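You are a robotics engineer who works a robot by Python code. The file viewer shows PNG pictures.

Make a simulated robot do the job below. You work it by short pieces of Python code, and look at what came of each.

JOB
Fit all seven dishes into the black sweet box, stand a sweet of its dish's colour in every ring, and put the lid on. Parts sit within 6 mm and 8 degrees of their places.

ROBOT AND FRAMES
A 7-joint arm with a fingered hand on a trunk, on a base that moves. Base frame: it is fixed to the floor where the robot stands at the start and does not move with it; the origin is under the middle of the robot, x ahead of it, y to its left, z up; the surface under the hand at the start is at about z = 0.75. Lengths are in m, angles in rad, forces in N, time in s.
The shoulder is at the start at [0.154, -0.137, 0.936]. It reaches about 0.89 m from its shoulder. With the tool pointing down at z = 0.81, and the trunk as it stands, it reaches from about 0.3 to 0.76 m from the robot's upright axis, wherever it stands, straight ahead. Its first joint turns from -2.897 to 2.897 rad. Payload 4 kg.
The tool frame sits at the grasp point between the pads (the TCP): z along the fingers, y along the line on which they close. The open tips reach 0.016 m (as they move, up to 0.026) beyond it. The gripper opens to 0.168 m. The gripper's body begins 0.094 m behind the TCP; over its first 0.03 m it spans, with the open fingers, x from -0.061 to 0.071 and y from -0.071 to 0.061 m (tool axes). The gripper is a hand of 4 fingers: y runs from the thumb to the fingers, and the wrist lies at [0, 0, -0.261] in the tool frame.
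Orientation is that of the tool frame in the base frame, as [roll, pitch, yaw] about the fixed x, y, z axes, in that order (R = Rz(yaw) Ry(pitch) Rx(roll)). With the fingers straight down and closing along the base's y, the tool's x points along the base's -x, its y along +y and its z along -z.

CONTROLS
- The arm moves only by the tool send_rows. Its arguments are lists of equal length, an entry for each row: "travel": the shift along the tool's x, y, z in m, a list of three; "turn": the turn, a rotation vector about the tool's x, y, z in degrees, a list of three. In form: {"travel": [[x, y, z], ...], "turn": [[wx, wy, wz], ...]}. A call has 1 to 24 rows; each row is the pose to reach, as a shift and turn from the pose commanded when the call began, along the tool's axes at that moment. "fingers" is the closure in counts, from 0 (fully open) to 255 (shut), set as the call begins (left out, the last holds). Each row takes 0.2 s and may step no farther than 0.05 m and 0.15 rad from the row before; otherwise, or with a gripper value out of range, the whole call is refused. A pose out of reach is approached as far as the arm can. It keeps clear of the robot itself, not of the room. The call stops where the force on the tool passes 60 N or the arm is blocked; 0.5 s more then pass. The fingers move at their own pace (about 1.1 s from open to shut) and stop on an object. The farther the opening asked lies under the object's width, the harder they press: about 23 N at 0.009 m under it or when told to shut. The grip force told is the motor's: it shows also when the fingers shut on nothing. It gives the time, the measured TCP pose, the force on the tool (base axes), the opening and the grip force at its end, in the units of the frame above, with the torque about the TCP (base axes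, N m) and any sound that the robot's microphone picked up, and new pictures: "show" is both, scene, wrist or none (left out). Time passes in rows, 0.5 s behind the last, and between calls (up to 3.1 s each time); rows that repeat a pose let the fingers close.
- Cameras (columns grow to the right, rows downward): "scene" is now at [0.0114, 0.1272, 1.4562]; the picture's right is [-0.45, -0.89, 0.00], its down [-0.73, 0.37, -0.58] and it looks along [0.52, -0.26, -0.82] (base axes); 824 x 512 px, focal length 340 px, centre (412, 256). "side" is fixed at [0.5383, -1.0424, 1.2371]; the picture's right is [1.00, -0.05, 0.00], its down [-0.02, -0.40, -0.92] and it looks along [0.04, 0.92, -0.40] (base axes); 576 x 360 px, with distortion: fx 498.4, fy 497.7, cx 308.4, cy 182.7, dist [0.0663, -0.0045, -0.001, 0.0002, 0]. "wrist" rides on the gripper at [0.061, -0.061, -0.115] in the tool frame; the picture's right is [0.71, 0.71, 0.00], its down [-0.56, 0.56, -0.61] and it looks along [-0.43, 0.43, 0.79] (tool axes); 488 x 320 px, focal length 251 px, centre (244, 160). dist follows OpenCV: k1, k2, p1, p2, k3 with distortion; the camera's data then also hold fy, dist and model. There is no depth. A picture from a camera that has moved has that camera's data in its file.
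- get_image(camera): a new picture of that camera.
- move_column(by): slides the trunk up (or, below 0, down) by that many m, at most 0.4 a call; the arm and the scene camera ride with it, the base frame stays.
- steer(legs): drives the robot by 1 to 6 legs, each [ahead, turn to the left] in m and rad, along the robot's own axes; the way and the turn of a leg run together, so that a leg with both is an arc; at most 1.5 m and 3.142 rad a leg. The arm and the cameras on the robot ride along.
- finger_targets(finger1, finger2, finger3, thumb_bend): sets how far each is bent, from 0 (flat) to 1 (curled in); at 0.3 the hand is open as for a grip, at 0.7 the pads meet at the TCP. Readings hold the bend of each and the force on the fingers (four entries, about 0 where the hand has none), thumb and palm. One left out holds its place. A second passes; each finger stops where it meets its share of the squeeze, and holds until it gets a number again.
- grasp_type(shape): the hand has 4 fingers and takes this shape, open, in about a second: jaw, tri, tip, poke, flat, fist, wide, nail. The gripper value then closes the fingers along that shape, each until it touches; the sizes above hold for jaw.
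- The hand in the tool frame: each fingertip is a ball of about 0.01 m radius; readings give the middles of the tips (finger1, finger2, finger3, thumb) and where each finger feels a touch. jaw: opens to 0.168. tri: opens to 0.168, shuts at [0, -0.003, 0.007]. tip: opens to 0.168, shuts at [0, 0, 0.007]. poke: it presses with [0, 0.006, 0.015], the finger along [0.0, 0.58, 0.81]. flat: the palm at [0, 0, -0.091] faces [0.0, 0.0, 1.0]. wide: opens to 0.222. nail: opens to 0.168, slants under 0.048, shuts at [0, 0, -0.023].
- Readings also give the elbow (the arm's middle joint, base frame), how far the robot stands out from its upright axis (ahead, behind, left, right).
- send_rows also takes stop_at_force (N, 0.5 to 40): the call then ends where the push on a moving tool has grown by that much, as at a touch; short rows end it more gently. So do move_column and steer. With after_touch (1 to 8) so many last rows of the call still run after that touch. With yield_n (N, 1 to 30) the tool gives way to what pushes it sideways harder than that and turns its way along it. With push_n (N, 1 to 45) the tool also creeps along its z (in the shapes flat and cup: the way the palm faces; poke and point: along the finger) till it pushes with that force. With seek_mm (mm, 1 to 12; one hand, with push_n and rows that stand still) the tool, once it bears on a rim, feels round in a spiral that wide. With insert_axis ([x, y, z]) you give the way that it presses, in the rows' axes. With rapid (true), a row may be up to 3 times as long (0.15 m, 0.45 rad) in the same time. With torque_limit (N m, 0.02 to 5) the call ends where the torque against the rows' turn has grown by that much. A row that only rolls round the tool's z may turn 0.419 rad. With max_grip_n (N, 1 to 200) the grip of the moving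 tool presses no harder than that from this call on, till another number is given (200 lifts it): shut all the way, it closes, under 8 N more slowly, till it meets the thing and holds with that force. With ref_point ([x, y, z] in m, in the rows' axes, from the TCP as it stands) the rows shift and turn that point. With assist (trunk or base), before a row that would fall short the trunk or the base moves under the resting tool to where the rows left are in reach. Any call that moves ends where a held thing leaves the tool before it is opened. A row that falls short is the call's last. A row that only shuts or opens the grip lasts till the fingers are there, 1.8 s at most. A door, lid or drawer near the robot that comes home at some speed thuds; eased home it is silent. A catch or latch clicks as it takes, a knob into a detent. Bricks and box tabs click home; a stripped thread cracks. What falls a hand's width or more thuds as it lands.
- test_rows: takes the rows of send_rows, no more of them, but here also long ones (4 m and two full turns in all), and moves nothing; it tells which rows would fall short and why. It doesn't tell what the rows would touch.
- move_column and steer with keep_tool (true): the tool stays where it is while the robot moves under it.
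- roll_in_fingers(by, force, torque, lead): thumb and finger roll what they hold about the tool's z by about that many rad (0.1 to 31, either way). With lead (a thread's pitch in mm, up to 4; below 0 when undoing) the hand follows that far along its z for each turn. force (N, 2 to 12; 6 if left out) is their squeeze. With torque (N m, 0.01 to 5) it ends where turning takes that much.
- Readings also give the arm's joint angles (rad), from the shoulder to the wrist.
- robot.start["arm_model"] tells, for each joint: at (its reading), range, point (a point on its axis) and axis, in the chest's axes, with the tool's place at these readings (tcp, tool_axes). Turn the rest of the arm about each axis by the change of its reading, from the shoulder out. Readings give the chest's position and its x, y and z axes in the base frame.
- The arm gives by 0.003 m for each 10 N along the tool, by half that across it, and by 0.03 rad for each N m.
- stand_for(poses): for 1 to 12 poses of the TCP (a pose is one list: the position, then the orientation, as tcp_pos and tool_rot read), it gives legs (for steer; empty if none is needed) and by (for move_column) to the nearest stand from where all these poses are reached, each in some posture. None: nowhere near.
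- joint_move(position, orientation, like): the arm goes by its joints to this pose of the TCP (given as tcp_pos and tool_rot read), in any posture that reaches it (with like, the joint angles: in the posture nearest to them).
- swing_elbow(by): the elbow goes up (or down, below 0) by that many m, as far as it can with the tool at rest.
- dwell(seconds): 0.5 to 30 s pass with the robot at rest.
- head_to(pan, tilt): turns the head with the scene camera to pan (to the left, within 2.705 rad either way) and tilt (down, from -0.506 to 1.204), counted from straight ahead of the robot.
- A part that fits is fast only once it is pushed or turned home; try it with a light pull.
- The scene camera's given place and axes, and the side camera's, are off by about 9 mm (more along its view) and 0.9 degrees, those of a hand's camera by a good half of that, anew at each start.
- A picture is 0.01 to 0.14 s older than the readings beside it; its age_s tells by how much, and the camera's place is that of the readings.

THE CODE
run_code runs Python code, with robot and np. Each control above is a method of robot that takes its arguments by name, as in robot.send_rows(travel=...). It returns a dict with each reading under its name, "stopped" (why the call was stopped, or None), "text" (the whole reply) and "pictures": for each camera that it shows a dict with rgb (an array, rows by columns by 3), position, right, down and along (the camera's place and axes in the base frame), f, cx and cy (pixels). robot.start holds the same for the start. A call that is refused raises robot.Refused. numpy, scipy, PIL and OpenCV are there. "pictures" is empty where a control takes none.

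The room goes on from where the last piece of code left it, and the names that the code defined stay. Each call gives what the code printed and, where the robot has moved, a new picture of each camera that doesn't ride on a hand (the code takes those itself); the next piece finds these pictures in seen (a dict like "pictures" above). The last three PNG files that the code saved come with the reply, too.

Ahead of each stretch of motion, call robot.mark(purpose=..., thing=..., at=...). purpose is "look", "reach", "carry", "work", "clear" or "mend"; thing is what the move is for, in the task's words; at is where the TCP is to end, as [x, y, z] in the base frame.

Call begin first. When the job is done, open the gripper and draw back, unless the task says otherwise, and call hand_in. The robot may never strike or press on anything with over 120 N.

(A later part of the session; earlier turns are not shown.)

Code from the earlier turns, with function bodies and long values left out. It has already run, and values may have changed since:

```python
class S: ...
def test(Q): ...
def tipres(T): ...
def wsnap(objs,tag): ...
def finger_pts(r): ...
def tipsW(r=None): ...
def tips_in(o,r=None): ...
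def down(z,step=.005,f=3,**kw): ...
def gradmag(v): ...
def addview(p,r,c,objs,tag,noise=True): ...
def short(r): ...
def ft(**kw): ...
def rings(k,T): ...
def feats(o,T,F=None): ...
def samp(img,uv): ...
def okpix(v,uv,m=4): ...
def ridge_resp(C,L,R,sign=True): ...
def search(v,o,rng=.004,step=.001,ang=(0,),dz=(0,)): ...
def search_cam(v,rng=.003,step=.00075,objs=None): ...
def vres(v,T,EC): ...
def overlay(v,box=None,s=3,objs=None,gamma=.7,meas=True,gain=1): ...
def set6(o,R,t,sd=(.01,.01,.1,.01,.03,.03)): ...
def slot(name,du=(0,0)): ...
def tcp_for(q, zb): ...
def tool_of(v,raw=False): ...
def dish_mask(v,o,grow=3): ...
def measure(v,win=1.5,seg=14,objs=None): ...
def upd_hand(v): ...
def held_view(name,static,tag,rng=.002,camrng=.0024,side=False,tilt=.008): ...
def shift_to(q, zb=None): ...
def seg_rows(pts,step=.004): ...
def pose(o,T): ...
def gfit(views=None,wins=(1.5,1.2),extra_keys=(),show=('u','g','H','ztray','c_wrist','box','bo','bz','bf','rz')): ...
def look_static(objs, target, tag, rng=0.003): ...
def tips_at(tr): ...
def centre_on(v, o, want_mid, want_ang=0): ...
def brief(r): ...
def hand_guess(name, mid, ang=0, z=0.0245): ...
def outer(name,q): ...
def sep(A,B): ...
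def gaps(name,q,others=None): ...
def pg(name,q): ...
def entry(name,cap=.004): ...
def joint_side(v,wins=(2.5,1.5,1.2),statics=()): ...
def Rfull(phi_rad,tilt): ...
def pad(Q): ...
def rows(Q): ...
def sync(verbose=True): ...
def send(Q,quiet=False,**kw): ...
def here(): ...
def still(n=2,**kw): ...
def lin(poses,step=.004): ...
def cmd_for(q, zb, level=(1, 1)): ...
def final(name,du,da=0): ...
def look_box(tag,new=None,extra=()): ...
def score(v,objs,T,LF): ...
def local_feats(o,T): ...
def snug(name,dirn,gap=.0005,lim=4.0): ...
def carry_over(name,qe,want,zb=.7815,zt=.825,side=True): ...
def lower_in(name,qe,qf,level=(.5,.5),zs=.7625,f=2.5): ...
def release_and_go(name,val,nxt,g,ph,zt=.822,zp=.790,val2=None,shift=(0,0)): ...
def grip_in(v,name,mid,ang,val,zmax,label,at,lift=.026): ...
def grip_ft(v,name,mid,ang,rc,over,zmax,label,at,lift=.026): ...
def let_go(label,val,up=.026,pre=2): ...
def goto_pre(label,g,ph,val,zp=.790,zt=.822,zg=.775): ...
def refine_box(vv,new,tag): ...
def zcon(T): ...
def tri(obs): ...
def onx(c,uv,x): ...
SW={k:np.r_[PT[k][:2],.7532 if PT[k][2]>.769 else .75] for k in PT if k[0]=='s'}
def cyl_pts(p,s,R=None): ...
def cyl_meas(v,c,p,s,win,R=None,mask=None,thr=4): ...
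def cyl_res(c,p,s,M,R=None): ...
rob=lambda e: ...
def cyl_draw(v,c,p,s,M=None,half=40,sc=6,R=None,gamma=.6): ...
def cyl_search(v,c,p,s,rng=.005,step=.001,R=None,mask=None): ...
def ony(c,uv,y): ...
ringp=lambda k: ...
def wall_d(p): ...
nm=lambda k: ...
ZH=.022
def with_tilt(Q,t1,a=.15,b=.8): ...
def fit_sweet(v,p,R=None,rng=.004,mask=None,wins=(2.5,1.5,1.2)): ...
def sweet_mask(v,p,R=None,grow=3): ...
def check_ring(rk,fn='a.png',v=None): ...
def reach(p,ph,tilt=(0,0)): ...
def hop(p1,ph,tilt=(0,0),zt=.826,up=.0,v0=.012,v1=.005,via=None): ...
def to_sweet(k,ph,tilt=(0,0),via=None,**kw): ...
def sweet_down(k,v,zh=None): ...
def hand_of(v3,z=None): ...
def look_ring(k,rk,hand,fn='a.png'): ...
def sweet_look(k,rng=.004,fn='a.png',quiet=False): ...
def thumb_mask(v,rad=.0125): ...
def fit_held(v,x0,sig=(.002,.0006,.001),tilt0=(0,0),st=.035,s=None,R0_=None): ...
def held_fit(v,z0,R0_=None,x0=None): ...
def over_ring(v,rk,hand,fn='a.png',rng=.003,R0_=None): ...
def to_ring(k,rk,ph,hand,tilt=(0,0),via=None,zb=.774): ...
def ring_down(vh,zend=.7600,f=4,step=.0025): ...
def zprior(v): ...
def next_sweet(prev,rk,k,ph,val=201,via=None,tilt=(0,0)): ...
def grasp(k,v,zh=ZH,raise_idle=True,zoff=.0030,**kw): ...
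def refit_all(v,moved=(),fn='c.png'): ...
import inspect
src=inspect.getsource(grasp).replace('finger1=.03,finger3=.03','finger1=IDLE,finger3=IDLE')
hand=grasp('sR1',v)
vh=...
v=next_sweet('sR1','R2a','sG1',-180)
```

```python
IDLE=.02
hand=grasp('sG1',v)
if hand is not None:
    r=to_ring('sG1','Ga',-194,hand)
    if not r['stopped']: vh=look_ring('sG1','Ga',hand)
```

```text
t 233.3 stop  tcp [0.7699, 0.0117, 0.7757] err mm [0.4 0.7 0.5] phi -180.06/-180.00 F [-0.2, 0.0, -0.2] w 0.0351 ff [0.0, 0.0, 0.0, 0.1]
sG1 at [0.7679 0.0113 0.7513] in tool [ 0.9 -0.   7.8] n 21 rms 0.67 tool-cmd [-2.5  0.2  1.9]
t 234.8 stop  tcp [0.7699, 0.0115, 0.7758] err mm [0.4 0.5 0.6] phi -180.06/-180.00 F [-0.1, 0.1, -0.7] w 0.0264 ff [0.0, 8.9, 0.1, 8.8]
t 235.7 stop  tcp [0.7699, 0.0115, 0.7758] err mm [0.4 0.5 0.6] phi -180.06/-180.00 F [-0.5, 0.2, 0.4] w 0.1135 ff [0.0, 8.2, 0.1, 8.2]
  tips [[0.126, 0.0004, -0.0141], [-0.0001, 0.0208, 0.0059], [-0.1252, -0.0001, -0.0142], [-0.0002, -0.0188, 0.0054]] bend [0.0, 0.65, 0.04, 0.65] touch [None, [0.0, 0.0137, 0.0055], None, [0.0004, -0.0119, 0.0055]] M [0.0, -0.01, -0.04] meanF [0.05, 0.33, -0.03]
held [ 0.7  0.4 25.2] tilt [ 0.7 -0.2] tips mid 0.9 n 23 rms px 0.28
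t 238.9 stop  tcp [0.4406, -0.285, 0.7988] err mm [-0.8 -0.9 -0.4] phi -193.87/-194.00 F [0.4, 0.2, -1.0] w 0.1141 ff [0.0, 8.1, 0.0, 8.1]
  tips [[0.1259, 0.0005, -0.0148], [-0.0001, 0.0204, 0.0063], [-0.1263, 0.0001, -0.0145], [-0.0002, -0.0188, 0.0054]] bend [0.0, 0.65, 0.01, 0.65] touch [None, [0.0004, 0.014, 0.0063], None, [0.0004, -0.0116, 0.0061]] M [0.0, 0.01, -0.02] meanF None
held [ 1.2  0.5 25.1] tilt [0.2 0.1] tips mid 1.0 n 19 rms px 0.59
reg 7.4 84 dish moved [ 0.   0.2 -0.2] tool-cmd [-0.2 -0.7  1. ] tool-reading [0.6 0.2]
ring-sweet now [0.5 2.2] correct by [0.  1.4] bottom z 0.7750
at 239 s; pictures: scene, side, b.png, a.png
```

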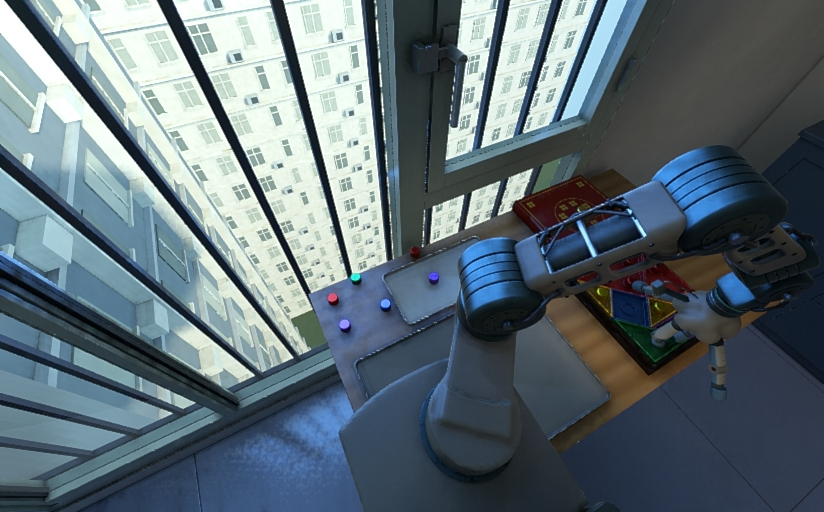

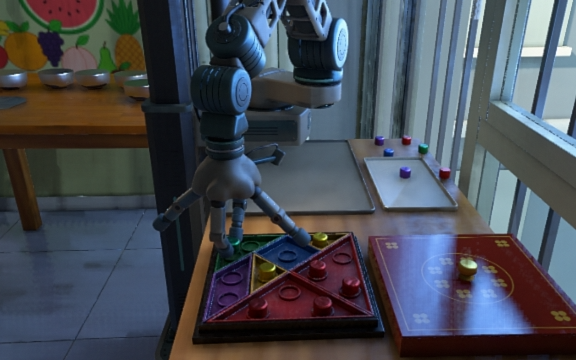

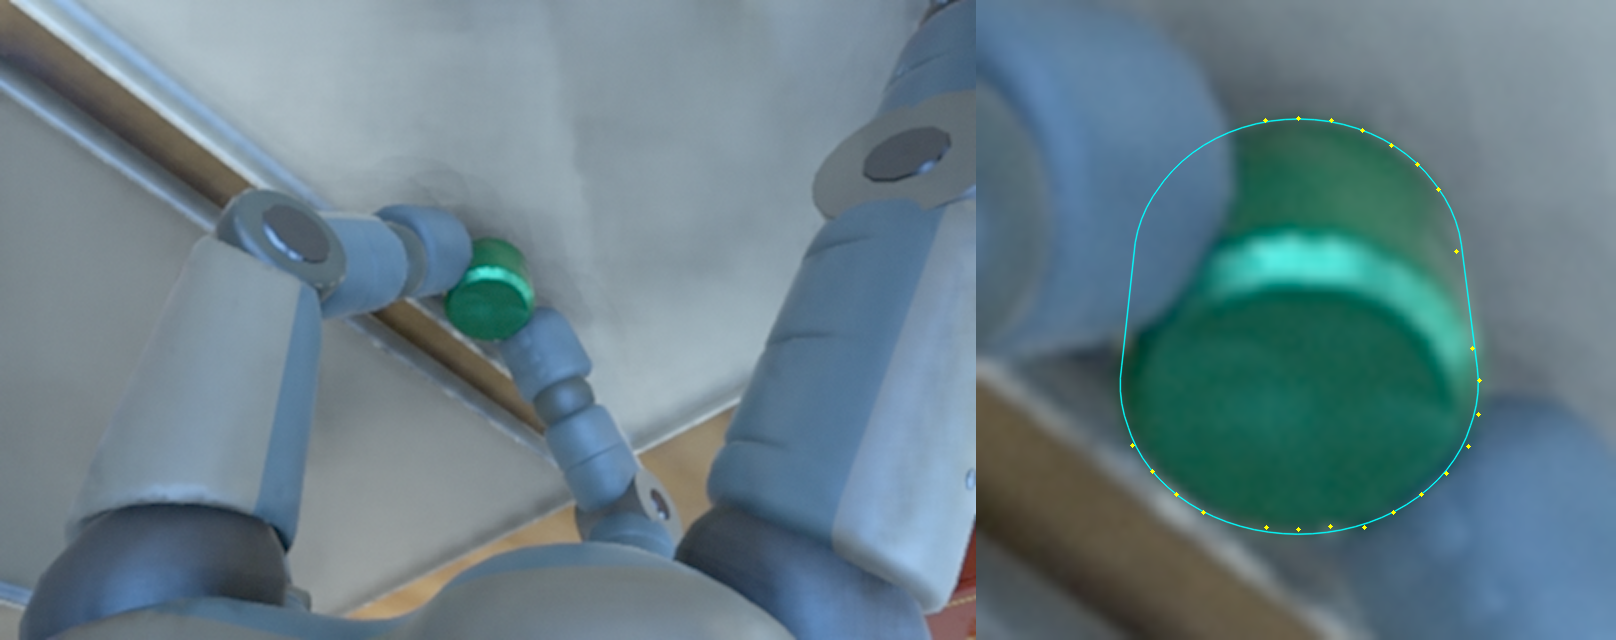

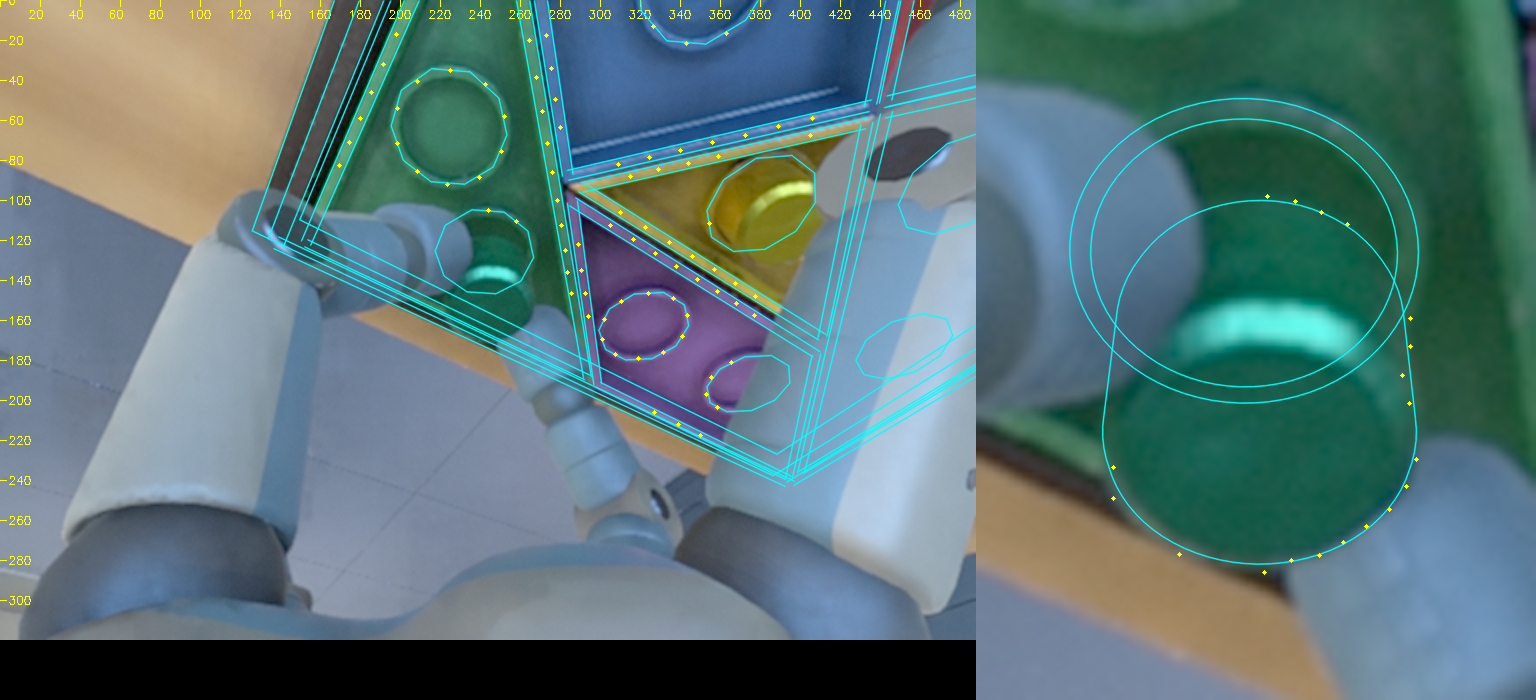

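```python
r=ring_down(vh)
for ph in (-212,-200): print(reach([.8299,.0869,.775],ph))
```

```text
t 241.1 stop stopped in row 7: the force on the tool changed by as much a tcp [0.4413, -0.283, 0.7868] err mm [-0.5 -0.7  0.7] phi -193.87/-194.00 F [-0.5, 0.0, 1.5] w 0.1141 ff [0.0, 8.6, 0.0, 8.7]
  tips [[0.1259, 0.0005, -0.0148], [-0.0001, 0.0204, 0.0063], [-0.1263, 0.0001, -0.0145], [-0.0002, -0.0188, 0.0054]] bend [0.0, 0.65, 0.01, 0.65] touch [None, [0.0001, 0.014, 0.0061], None, [0.0002, -0.0122, 0.0048]] M [0.02, -0.04, -0.03] meanF None
bottom by the reading 0.7627
every row is in reach
fingertips at the last pose, as now bent (base frame): [[0.936, 0.02, 0.79], [0.819, 0.07, 0.769], [0.723, 0.153, 0.79], [0.84, 0.103, 0.769]]
every row is in reach
fingertips at the last pose, as now bent (base frame): [[0.948, 0.043, 0.79], [0.823, 0.068, 0.769], [0.711, 0.13, 0.79], [0.836, 0.104, 0.769]]
at 241 s; pictures: scene, side
```

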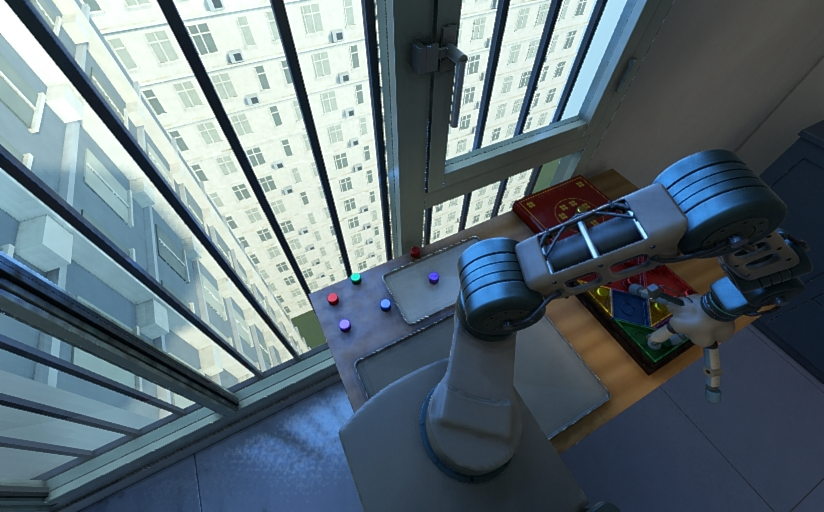

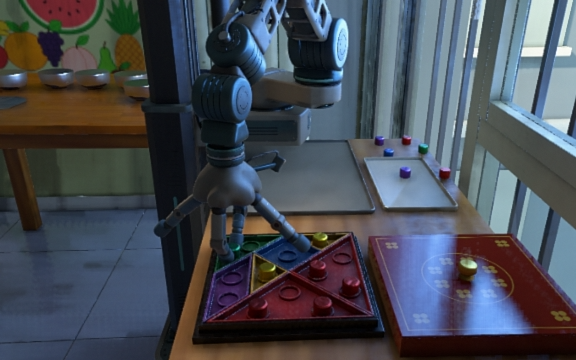

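```python
for p,ph,r in S.log[-22:]:
    t=np.array(r['fingertips']); print(r['clock'],p.round(3),round(ph),t[0].round(3),t[2].round(3),r['gripper_width'])
for ph in (-240,-230): print(reach([.8299,.0869,.775],ph))
```

```text
192.1 [ 0.862 -0.172  0.772] -153 [ 0.124 -0.    -0.013] [-0.124 -0.    -0.013] 0.0367
193.8 [ 0.862 -0.172  0.772] -153 [ 0.108 -0.    -0.   ] [-0.109  0.    -0.001] 0.0243
196.8 [ 0.597 -0.249  0.799] -90 [0.098 0.    0.004] [-0.099  0.     0.005] 0.0243
198.7 [ 0.597 -0.25   0.792] -90 [0.098 0.    0.004] [-0.099  0.     0.005] 0.0249
201.0 [ 0.597 -0.25   0.822] -90 [ 0.122 -0.001 -0.011] [-0.122 -0.    -0.011] 0.0345
203.8 [0.87  0.03  0.796] -38 [ 0.124  0.    -0.013] [-0.124  0.    -0.012] 0.0346
205.0 [0.872 0.03  0.775] -38 [ 0.124  0.    -0.013] [-0.124  0.    -0.012] 0.0346
206.3 [0.872 0.03  0.775] -38 [ 0.112  0.    -0.004] [-0.111 -0.    -0.002] 0.0271
210.8 [ 0.587 -0.348  0.798] -90 [ 0.124  0.    -0.014] [-0.123  0.    -0.013] 0.1129
213.0 [ 0.587 -0.347  0.785] -90 [ 0.124  0.    -0.014] [-0.123  0.    -0.013] 0.113
215.1 [ 0.587 -0.347  0.815] -90 [ 0.124 -0.    -0.012] [-0.123  0.    -0.013] 0.0362
218.5 [ 0.771 -0.181  0.792] -180 [ 0.124 -0.    -0.012] [-0.123  0.    -0.013] 0.0362
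219.8 [ 0.771 -0.18   0.771] -180 [ 0.124 -0.    -0.012] [-0.123  0.    -0.013] 0.0362
221.3 [ 0.771 -0.18   0.771] -180 [ 0.11  -0.    -0.002] [-0.11  0.   -0.  ] 0.027
224.7 [ 0.632 -0.394  0.798] -170 [ 0.127 -0.    -0.014] [-0.124 -0.    -0.013] 0.1148
226.9 [ 0.632 -0.394  0.785] -170 [ 0.127 -0.    -0.014] [-0.124 -0.    -0.013] 0.1146
229.1 [ 0.632 -0.394  0.815] -170 [ 0.123  0.001 -0.014] [-0.125 -0.    -0.014] 0.0351
232.1 [0.768 0.011 0.796] -180 [ 0.123  0.001 -0.014] [-0.125 -0.    -0.014] 0.0351
233.3 [0.769 0.011 0.775] -180 [ 0.123  0.001 -0.014] [-0.125 -0.    -0.014] 0.0351
234.8 [0.769 0.011 0.775] -180 [ 0.109  0.    -0.001] [-0.11  -0.    -0.002] 0.0264
238.9 [ 0.441 -0.284  0.799] -194 [ 0.126  0.    -0.015] [-0.126  0.    -0.014] 0.1141
241.1 [ 0.442 -0.282  0.786] -194 [ 0.126  0.    -0.015] [-0.126  0.    -0.014] 0.1141
every row is in reach
fingertips at the last pose, as now bent (base frame): [[0.893, -0.023, 0.79], [0.812, 0.077, 0.769], [0.767, 0.196, 0.79], [0.846, 0.096, 0.769]]
every row is in reach
fingertips at the last pose, as now bent (base frame): [[0.91, -0.01, 0.79], [0.814, 0.074, 0.769], [0.749, 0.183, 0.79], [0.844, 0.099, 0.769]]
at 241 s; pictures: scene, side
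```

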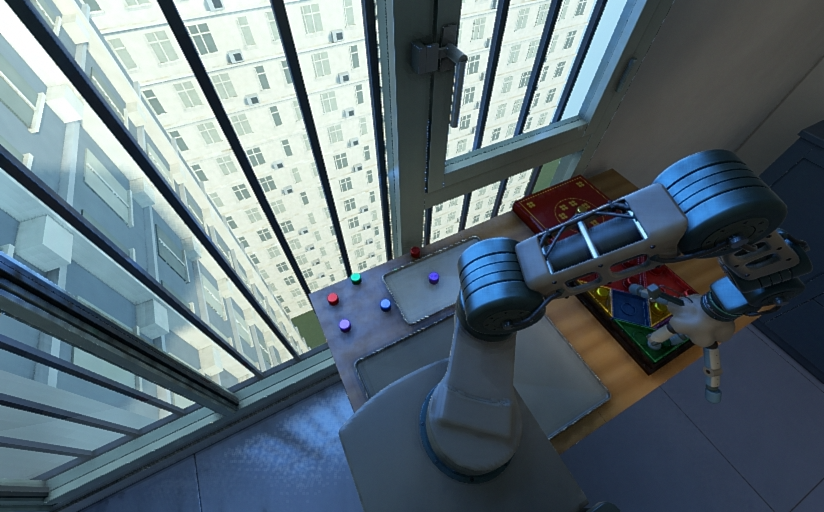

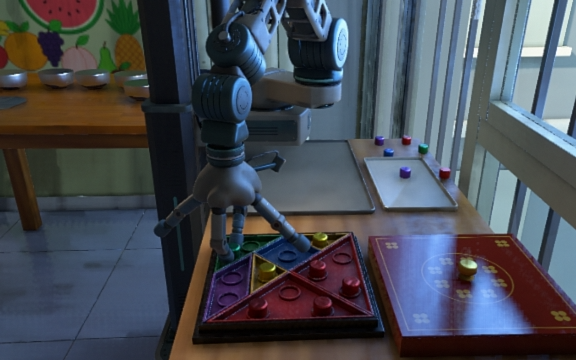

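```python
v=next_sweet('sG1','Ga','sP1',-236,via=(.765,-.07))
```

```text
t 243.4 stop  tcp [0.4414, -0.2827, 0.8154] err mm [-0.4 -0.4 -0.7] phi -193.87/-194.00 F [0.9, -0.2, -0.5] w 0.0364 ff [0.1, 0.0, 0.0, 0.1]
  tips [[0.1247, 0.0001, -0.0135], [0.0003, 0.028, 0.0069], [-0.1238, 0.0, -0.0129], [-0.0003, -0.0273, 0.0062]] bend [0.03, 0.61, 0.05, 0.61] touch None M [0.02, -0.02, -0.02] meanF None
Ga sweet - ring mm [-0.2  0.3] n 10 rms 0.70 dish moved [-0.2 -0.3 -0.1]
t 247.1 stop  tcp [0.8305, 0.0866, 0.7958] err mm [ 0.6 -0.3 -0.4] phi -235.75/-236.00 F [0.1, -0.6, 0.0] w 0.0364 ff [0.1, 0.0, 0.1, 0.1]
  tips [[0.1247, 0.0001, -0.0135], [0.0003, 0.028, 0.0069], [-0.1238, 0.0, -0.0129], [-0.0003, -0.0273, 0.0062]] bend [0.04, 0.61, 0.05, 0.61] touch None M [0.0, 0.0, 0.03] meanF None
sP1 at [0.8312 0.088  0.7506] in tool [ 0.7 -3.  28.5] n 23 rms 0.59 tool-cmd [-1.6  0.   0.9]
at 247 s; pictures: scene, side, b.png, a.png, c.png
```

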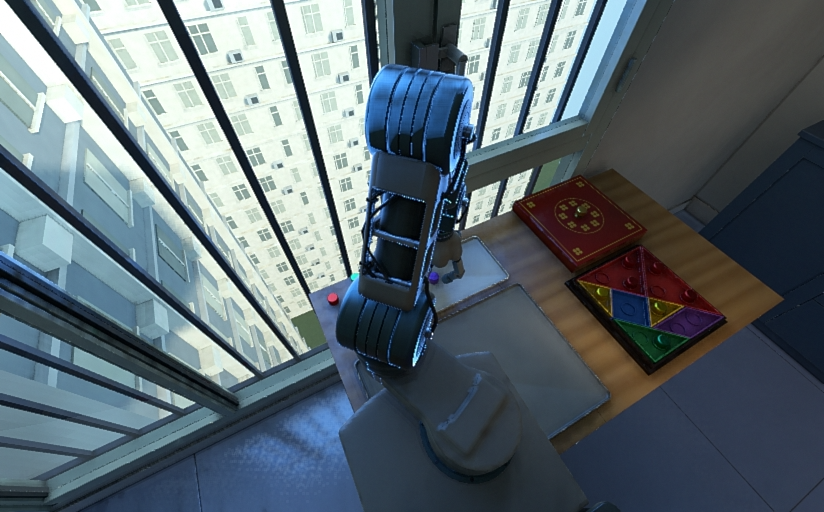

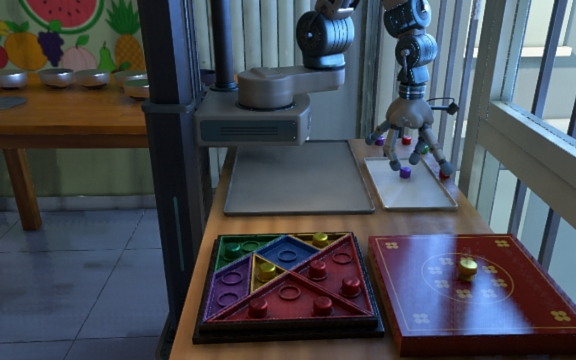

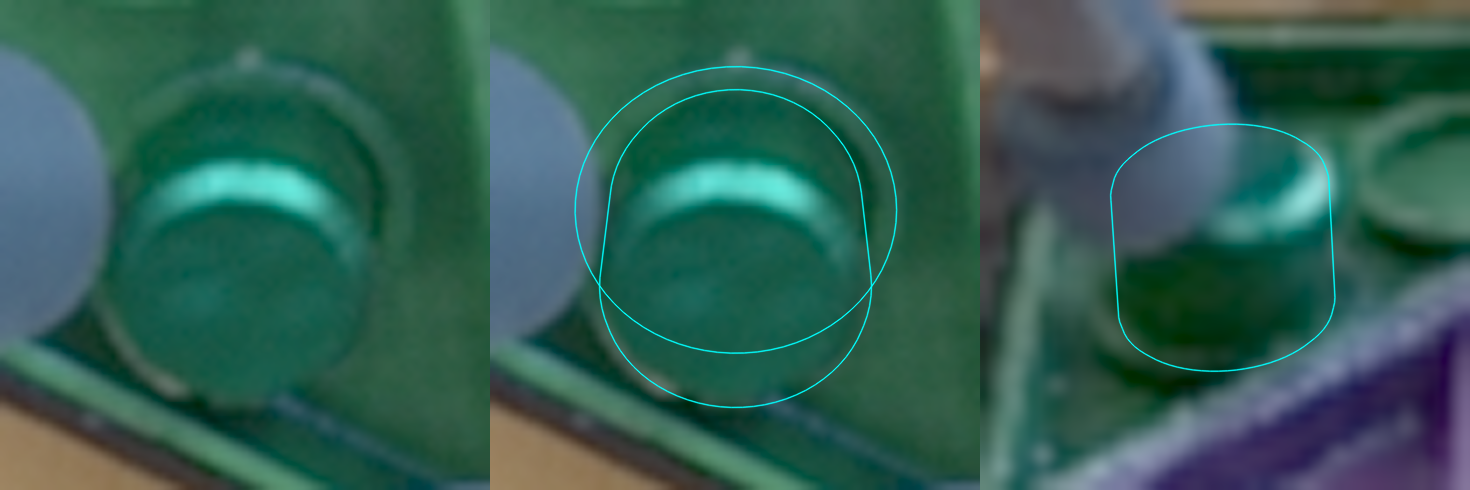

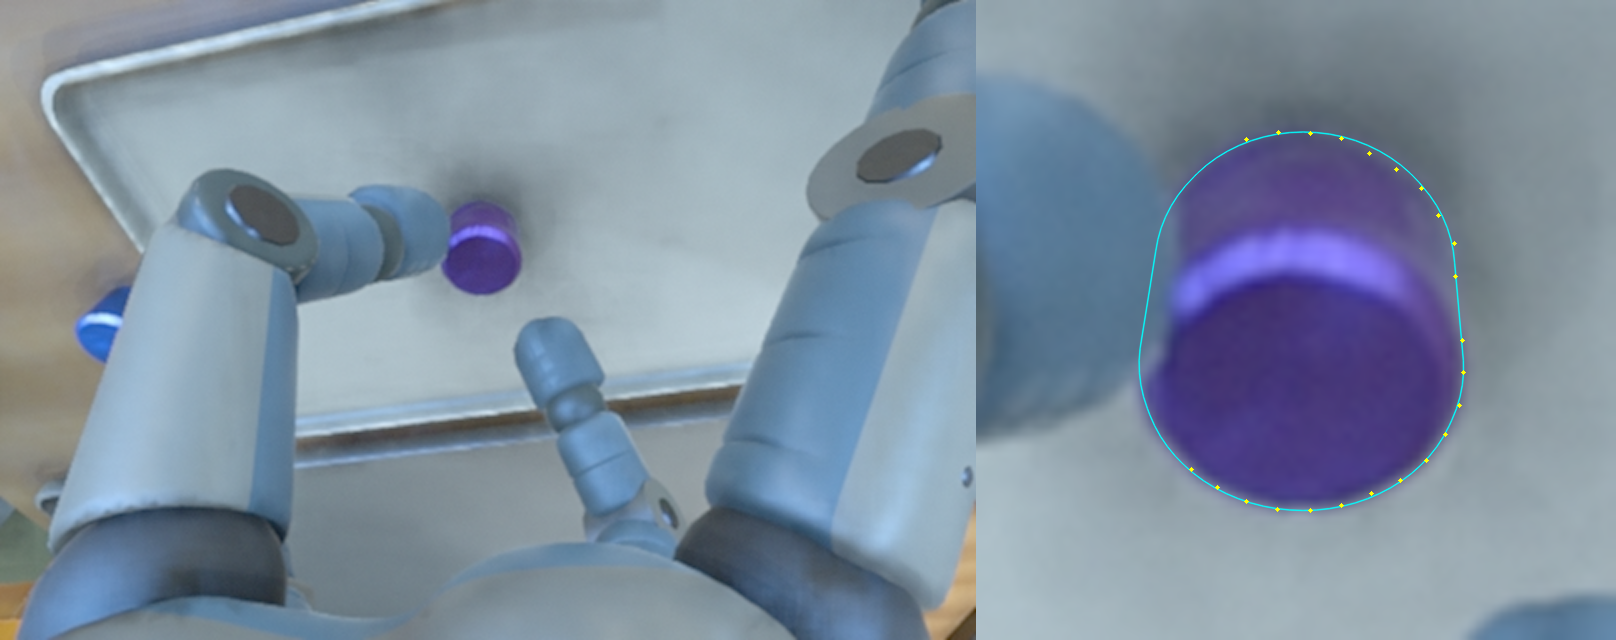

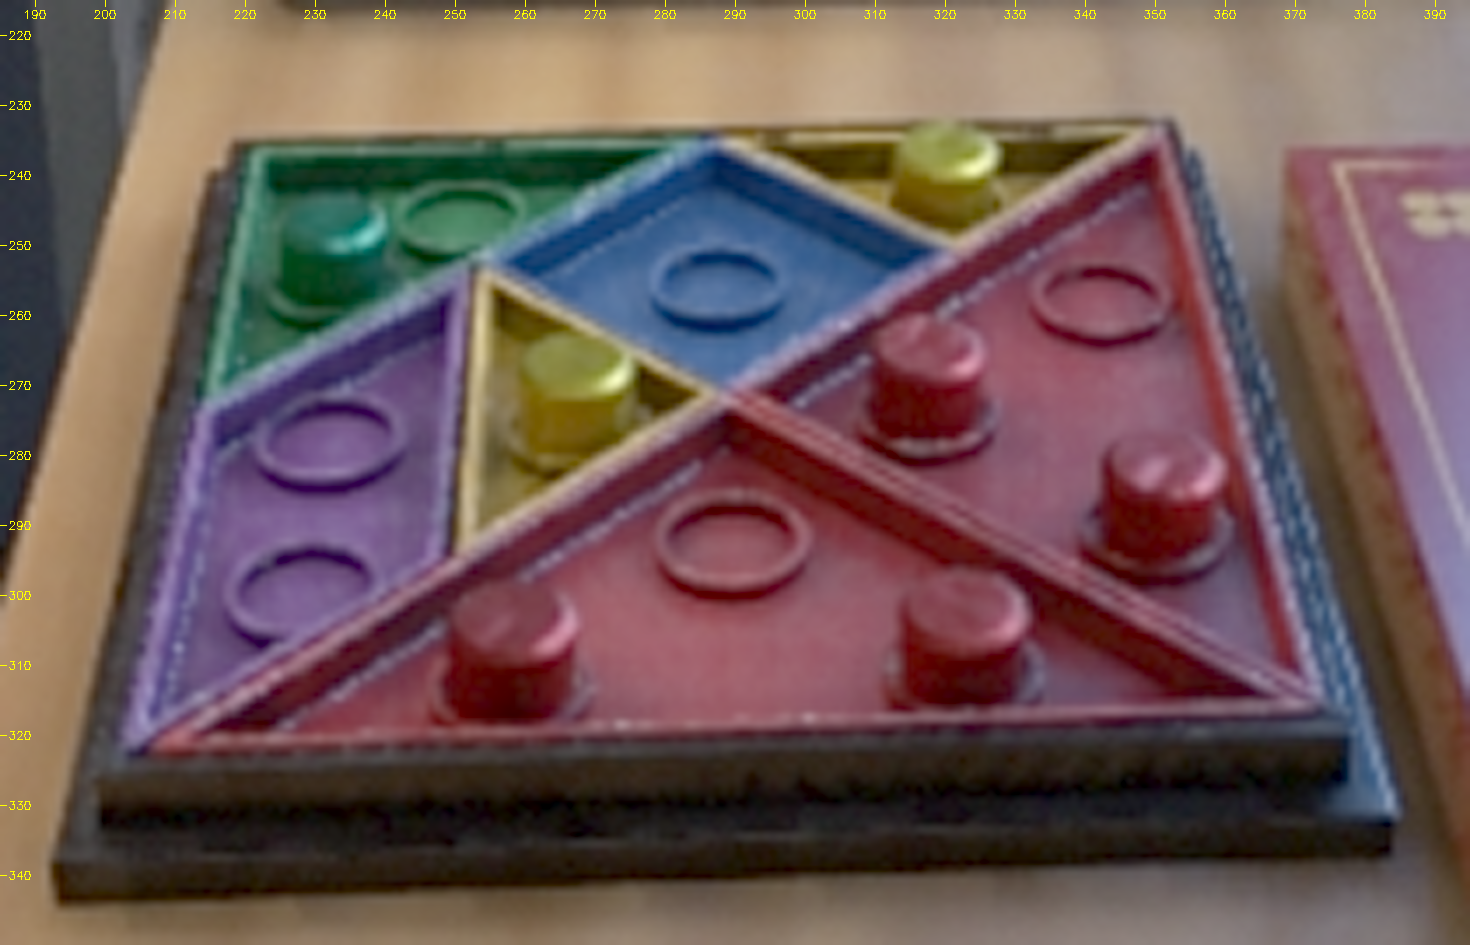

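```python
hand=grasp('sP1',v)
if hand is not None:
    r=to_ring('sP1','Pa',-212,hand,via=(.75,-.09))
    if not r['stopped']: vh=look_ring('sP1','Pa',hand)
```

```text
t 248.2 stop  tcp [0.8317, 0.0879, 0.7748] err mm [-0.6  0.1 -0.4] phi -235.75/-236.00 F [0.3, -0.6, -0.6] w 0.0364 ff [0.1, 0.1, 0.0, 0.0]
sP1 at [0.8308 0.0891 0.7506] in tool [-0.2  0.2  7.5] n 23 rms 0.78 tool-cmd [-1.3  1.2  0.9]
t 249.7 stop  tcp [0.8315, 0.088, 0.7749] err mm [-0.8  0.2 -0.3] phi -235.75/-236.00 F [-0.1, -0.5, -0.1] w 0.0252 ff [0.0, 7.6, 0.1, 7.6]
t 250.7 stop  tcp [0.8315, 0.088, 0.7749] err mm [-0.8  0.2 -0.3] phi -235.75/-236.00 F [0.0, 0.3, 0.6] w 0.1075 ff [0.0, 7.5, 0.1, 7.5]
  tips [[0.1202, 0.0003, -0.0086], [-0.0001, 0.0198, 0.0073], [-0.1248, -0.0006, -0.0128], [-0.0001, -0.0213, 0.0062]] bend [0.09, 0.66, 0.04, 0.64] touch [None, [-0.0003, 0.0129, 0.0069], None, [-0.0004, -0.0138, 0.0055]] M [0.01, 0.0, -0.03] meanF [0.03, -0.06, -0.13]
held [ 0.8 -0.5 24. ] tilt [0.2 1.3] tips mid -0.6 n 29 rms px 0.22
t 254.8 stop  tcp [0.4447, -0.4088, 0.798] err mm [-1.1 -0.8  0. ] phi -212.03/-212.00 F [-0.2, 0.6, -0.5] w 0.1084 ff [0.0, 7.6, 0.0, 7.5]
  tips [[0.1211, 0.0006, -0.0108], [-0.0002, 0.0188, 0.0064], [-0.1245, 0.0007, -0.0142], [-0.0001, -0.0213, 0.0062]] bend [0.08, 0.66, 0.01, 0.64] touch [None, [-0.0001, 0.0139, 0.0054], None, [0.0007, -0.014, 0.0052]] M [-0.01, 0.0, 0.01] meanF None
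held [ 1.2 -0.9 23.5] tilt [0.4 0.1] tips mid -0.7 n 22 rms px 0.39
reg 7.05 66 dish moved [0.2 0.7 0.1] tool-cmd [-1.8 -1.4  0.3] tool-reading [-0.8 -0.7]
ring-sweet now [2.4 3.1] correct by [1.4 2.2] bottom z 0.7746
at 255 s; pictures: scene, side, b.png, a.png
```

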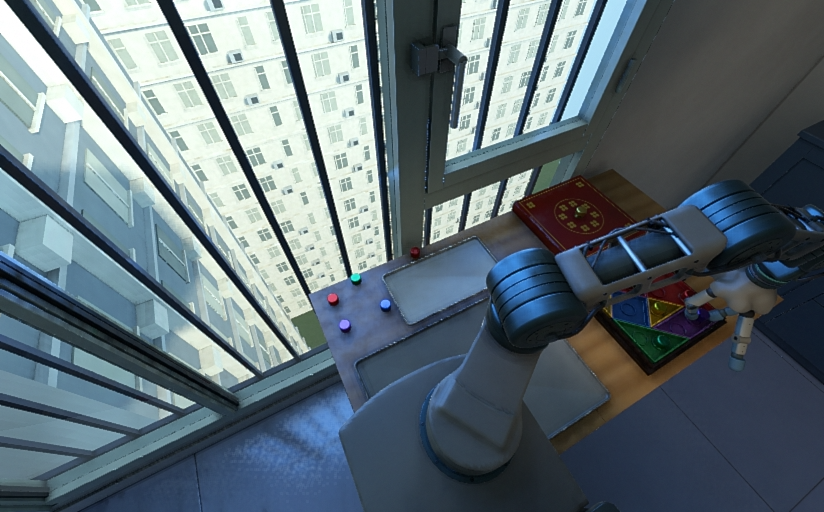

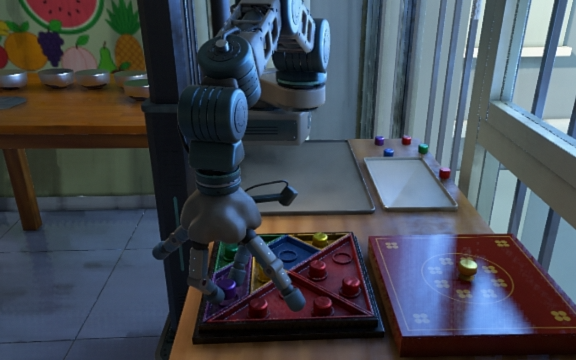

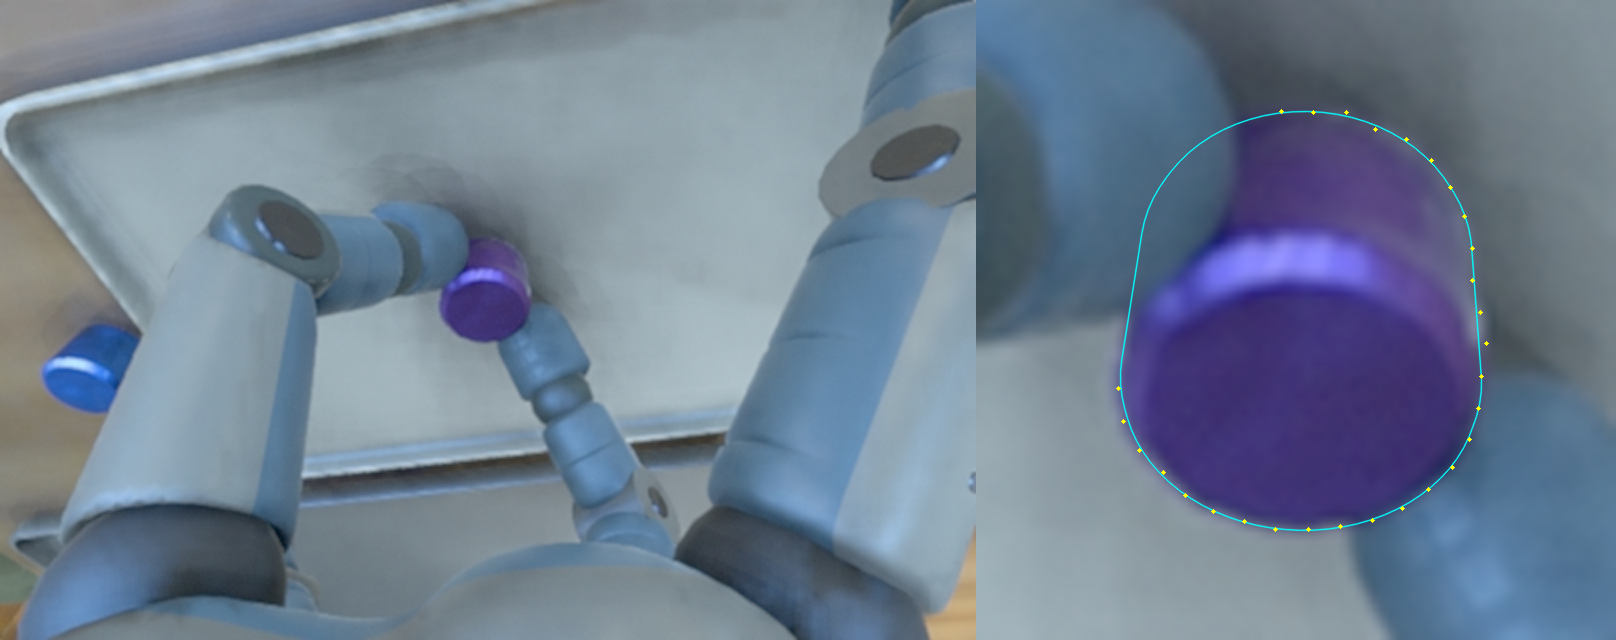

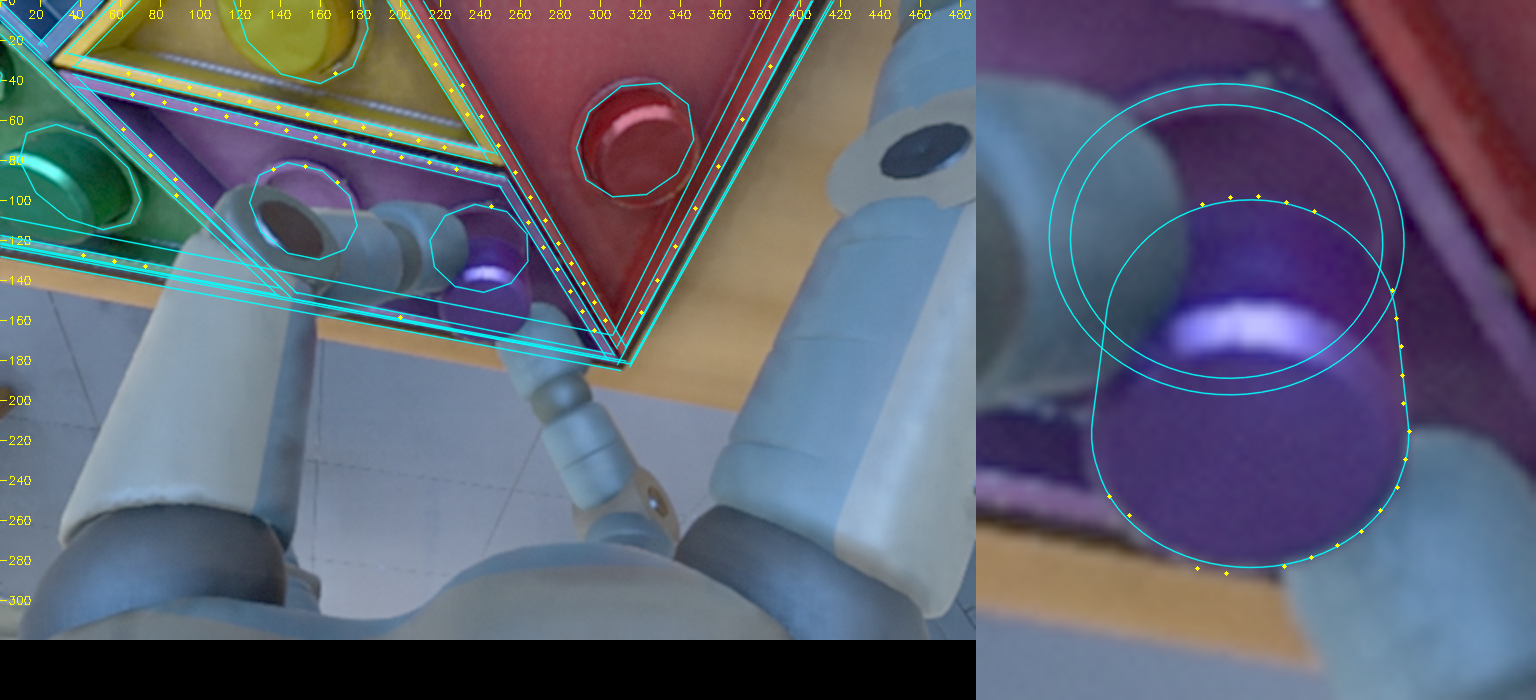

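```python
vh['err']=vh['err']+np.array([.0003,.0002])
r=ring_down(vh)
for ph in (-240,-225,-212,-60): print(ph,reach([.812,.3364,.771],ph))
```

```text
t 256.9 stop stopped in row 7: the force on the tool changed by as much a tcp [0.4468, -0.4069, 0.7851] err mm [-0.2 -1.4  0.2] phi -212.03/-212.01 F [-0.4, -0.3, 2.1] w 0.1084 ff [0.0, 8.2, 0.0, 8.2]
  tips [[0.1211, 0.0006, -0.0108], [0.0005, 0.0193, 0.0055], [-0.1245, 0.0007, -0.0142], [-0.0001, -0.0213, 0.0062]] bend [0.08, 0.66, 0.01, 0.64] touch [None, [0.0006, 0.013, 0.0049], None, [-0.0006, -0.014, 0.0059]] M [0.05, 0.0, 0.03] meanF None
bottom by the reading 0.7624
-240 would fall short: row 1 (row 1: the arm would meet the robot's body; short by 0.337 m and 0.209 rad; another posture of the arm reaches the last pose; with assist the robot looks for a place from which the rows are in reach)
fingertips at the last pose, as now bent (base frame): [[0.872, 0.231, 0.781], [0.796, 0.326, 0.766], [0.749, 0.444, 0.785], [0.83, 0.346, 0.765]]
-225 would fall short: row 1 (row 1: the arm would meet the robot's body; short by 0.325 m and 0.105 rad; another posture of the arm reaches the last pose; with assist the robot looks for a place from which the rows are in reach)
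fingertips at the last pose, as now bent (base frame): [[0.898, 0.25, 0.781], [0.799, 0.322, 0.766], [0.724, 0.424, 0.785], [0.827, 0.351, 0.765]]
-212 would fall short: row 1 (row 1: the arm would meet the robot's body; short by 0.313 m and 0.0 rad; another posture of the arm reaches the last pose; with assist the robot looks for a place from which the rows are in reach)
fingertips at the last pose, as now bent (base frame): [[0.915, 0.272, 0.781], [0.802, 0.32, 0.766], [0.706, 0.402, 0.785], [0.823, 0.354, 0.765]]
-60 every row is in reach
fingertips at the last pose, as now bent (base frame): [[0.751, 0.441, 0.781], [0.828, 0.345, 0.766], [0.874, 0.228, 0.785], [0.794, 0.325, 0.765]]
at 257 s; pictures: scene, side
```

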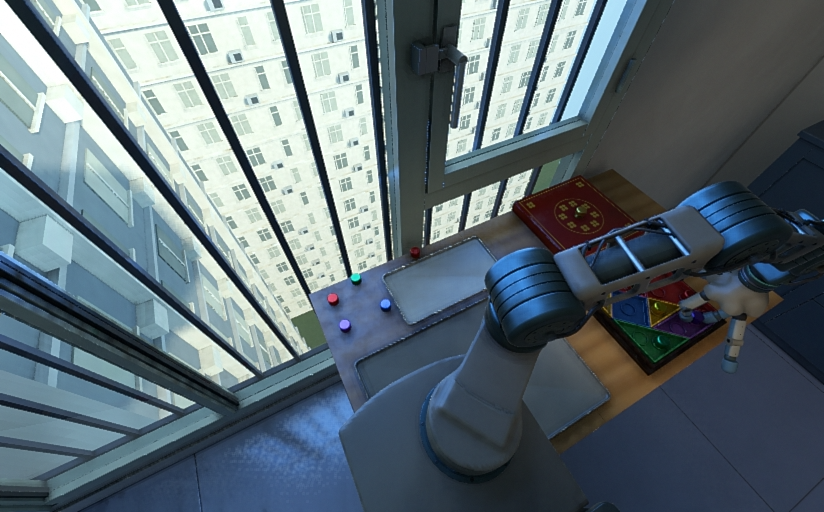

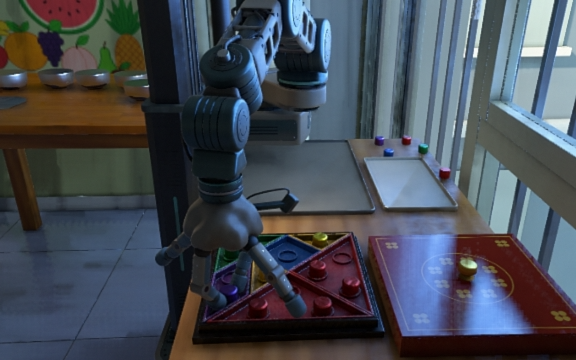

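```python
def test_to(k,ph,via,tilt=(0,0)):
    g=SW[k]; p0=S.p.copy(); 
    S.p=p0+[0,0,.03]; Q=hop([g[0],g[1],g[2]+ZH+.021],ph,tilt,via=via); S.p=p0
    Q=np.array(Q); e=Q[-1].copy(); e[2]-=.021
    print(k,ph,len(Q),'rows'); h=here(); h[2]+=.03
    test(np.vstack([h,Q[1:-2],Q[-1],e]))
test_to('sP2',-240,(.78,-.02))
```

```text
sP2 -240 22 rows
every row is in reach
fingertips at the last pose, as now bent (base frame): [[0.872, 0.231, 0.781], [0.795, 0.326, 0.766], [0.749, 0.444, 0.785], [0.83, 0.346, 0.765]]
at 257 s; pictures: scene, side
```

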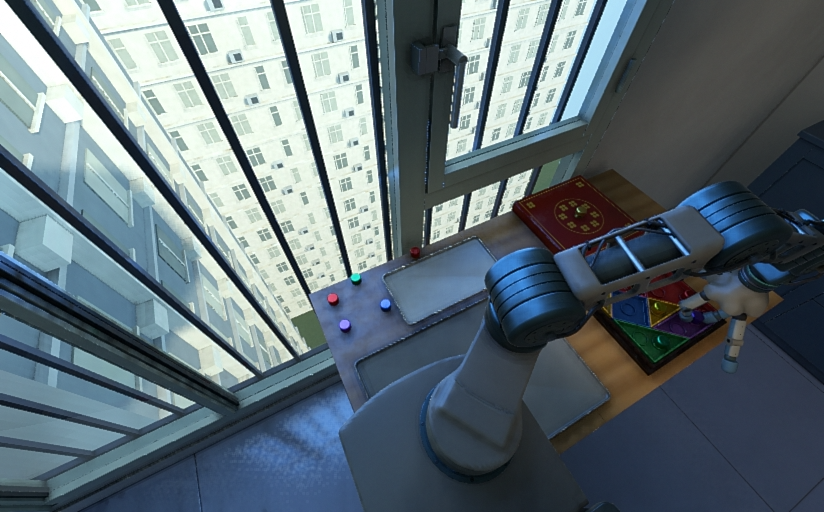

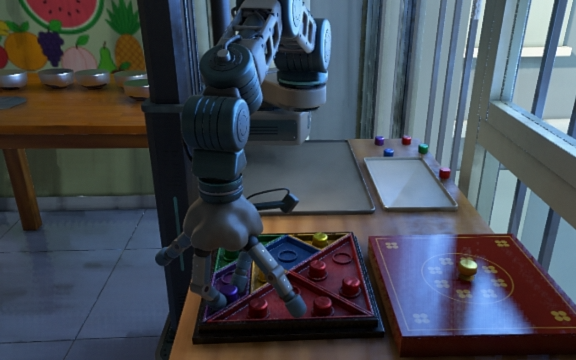

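```python
v=next_sweet('sP1','Pa','sP2',-240,via=(.785,-.025))
```

```text
t 259.1 stop  tcp [0.448, -0.4067, 0.8147] err mm [ 1.  -1.2 -0.2] phi -212.03/-212.01 F [0.0, -0.1, -0.7] w 0.0345 ff [0.0, 0.1, 0.0, 0.0]
  tips [[0.124, 0.0004, -0.0131], [0.0003, 0.0271, 0.007], [-0.1235, 0.0, -0.0129], [0.0, -0.0264, 0.0073]] bend [0.04, 0.62, 0.04, 0.62] touch None M [-0.01, 0.01, 0.0] meanF None
Pa sweet - ring mm [-0.3  2. ] n 18 rms 0.82 dish moved [-0.  -0.3 -0.1]
t 264.0 stop  tcp [0.8128, 0.3368, 0.7926] err mm [0.8 0.4 0.6] phi -240.05/-240.00 F [-0.4, -0.1, -0.7] w 0.0345 ff [0.0, 0.0, 0.0, 0.0]
  tips [[0.124, 0.0004, -0.0131], [0.0003, 0.0271, 0.007], [-0.1235, 0.0, -0.0129], [0.0, -0.0264, 0.0073]] bend [0.04, 0.62, 0.04, 0.62] touch None M [0.01, -0.03, 0.02] meanF None
sP2 at [0.8145 0.3392 0.7473] in tool [ 0.9 -3.1 28.9] n 22 rms 0.64 tool-cmd [-0.7  2.1  2.2]
at 264 s; pictures: scene, side, b.png, a.png, c.png
```

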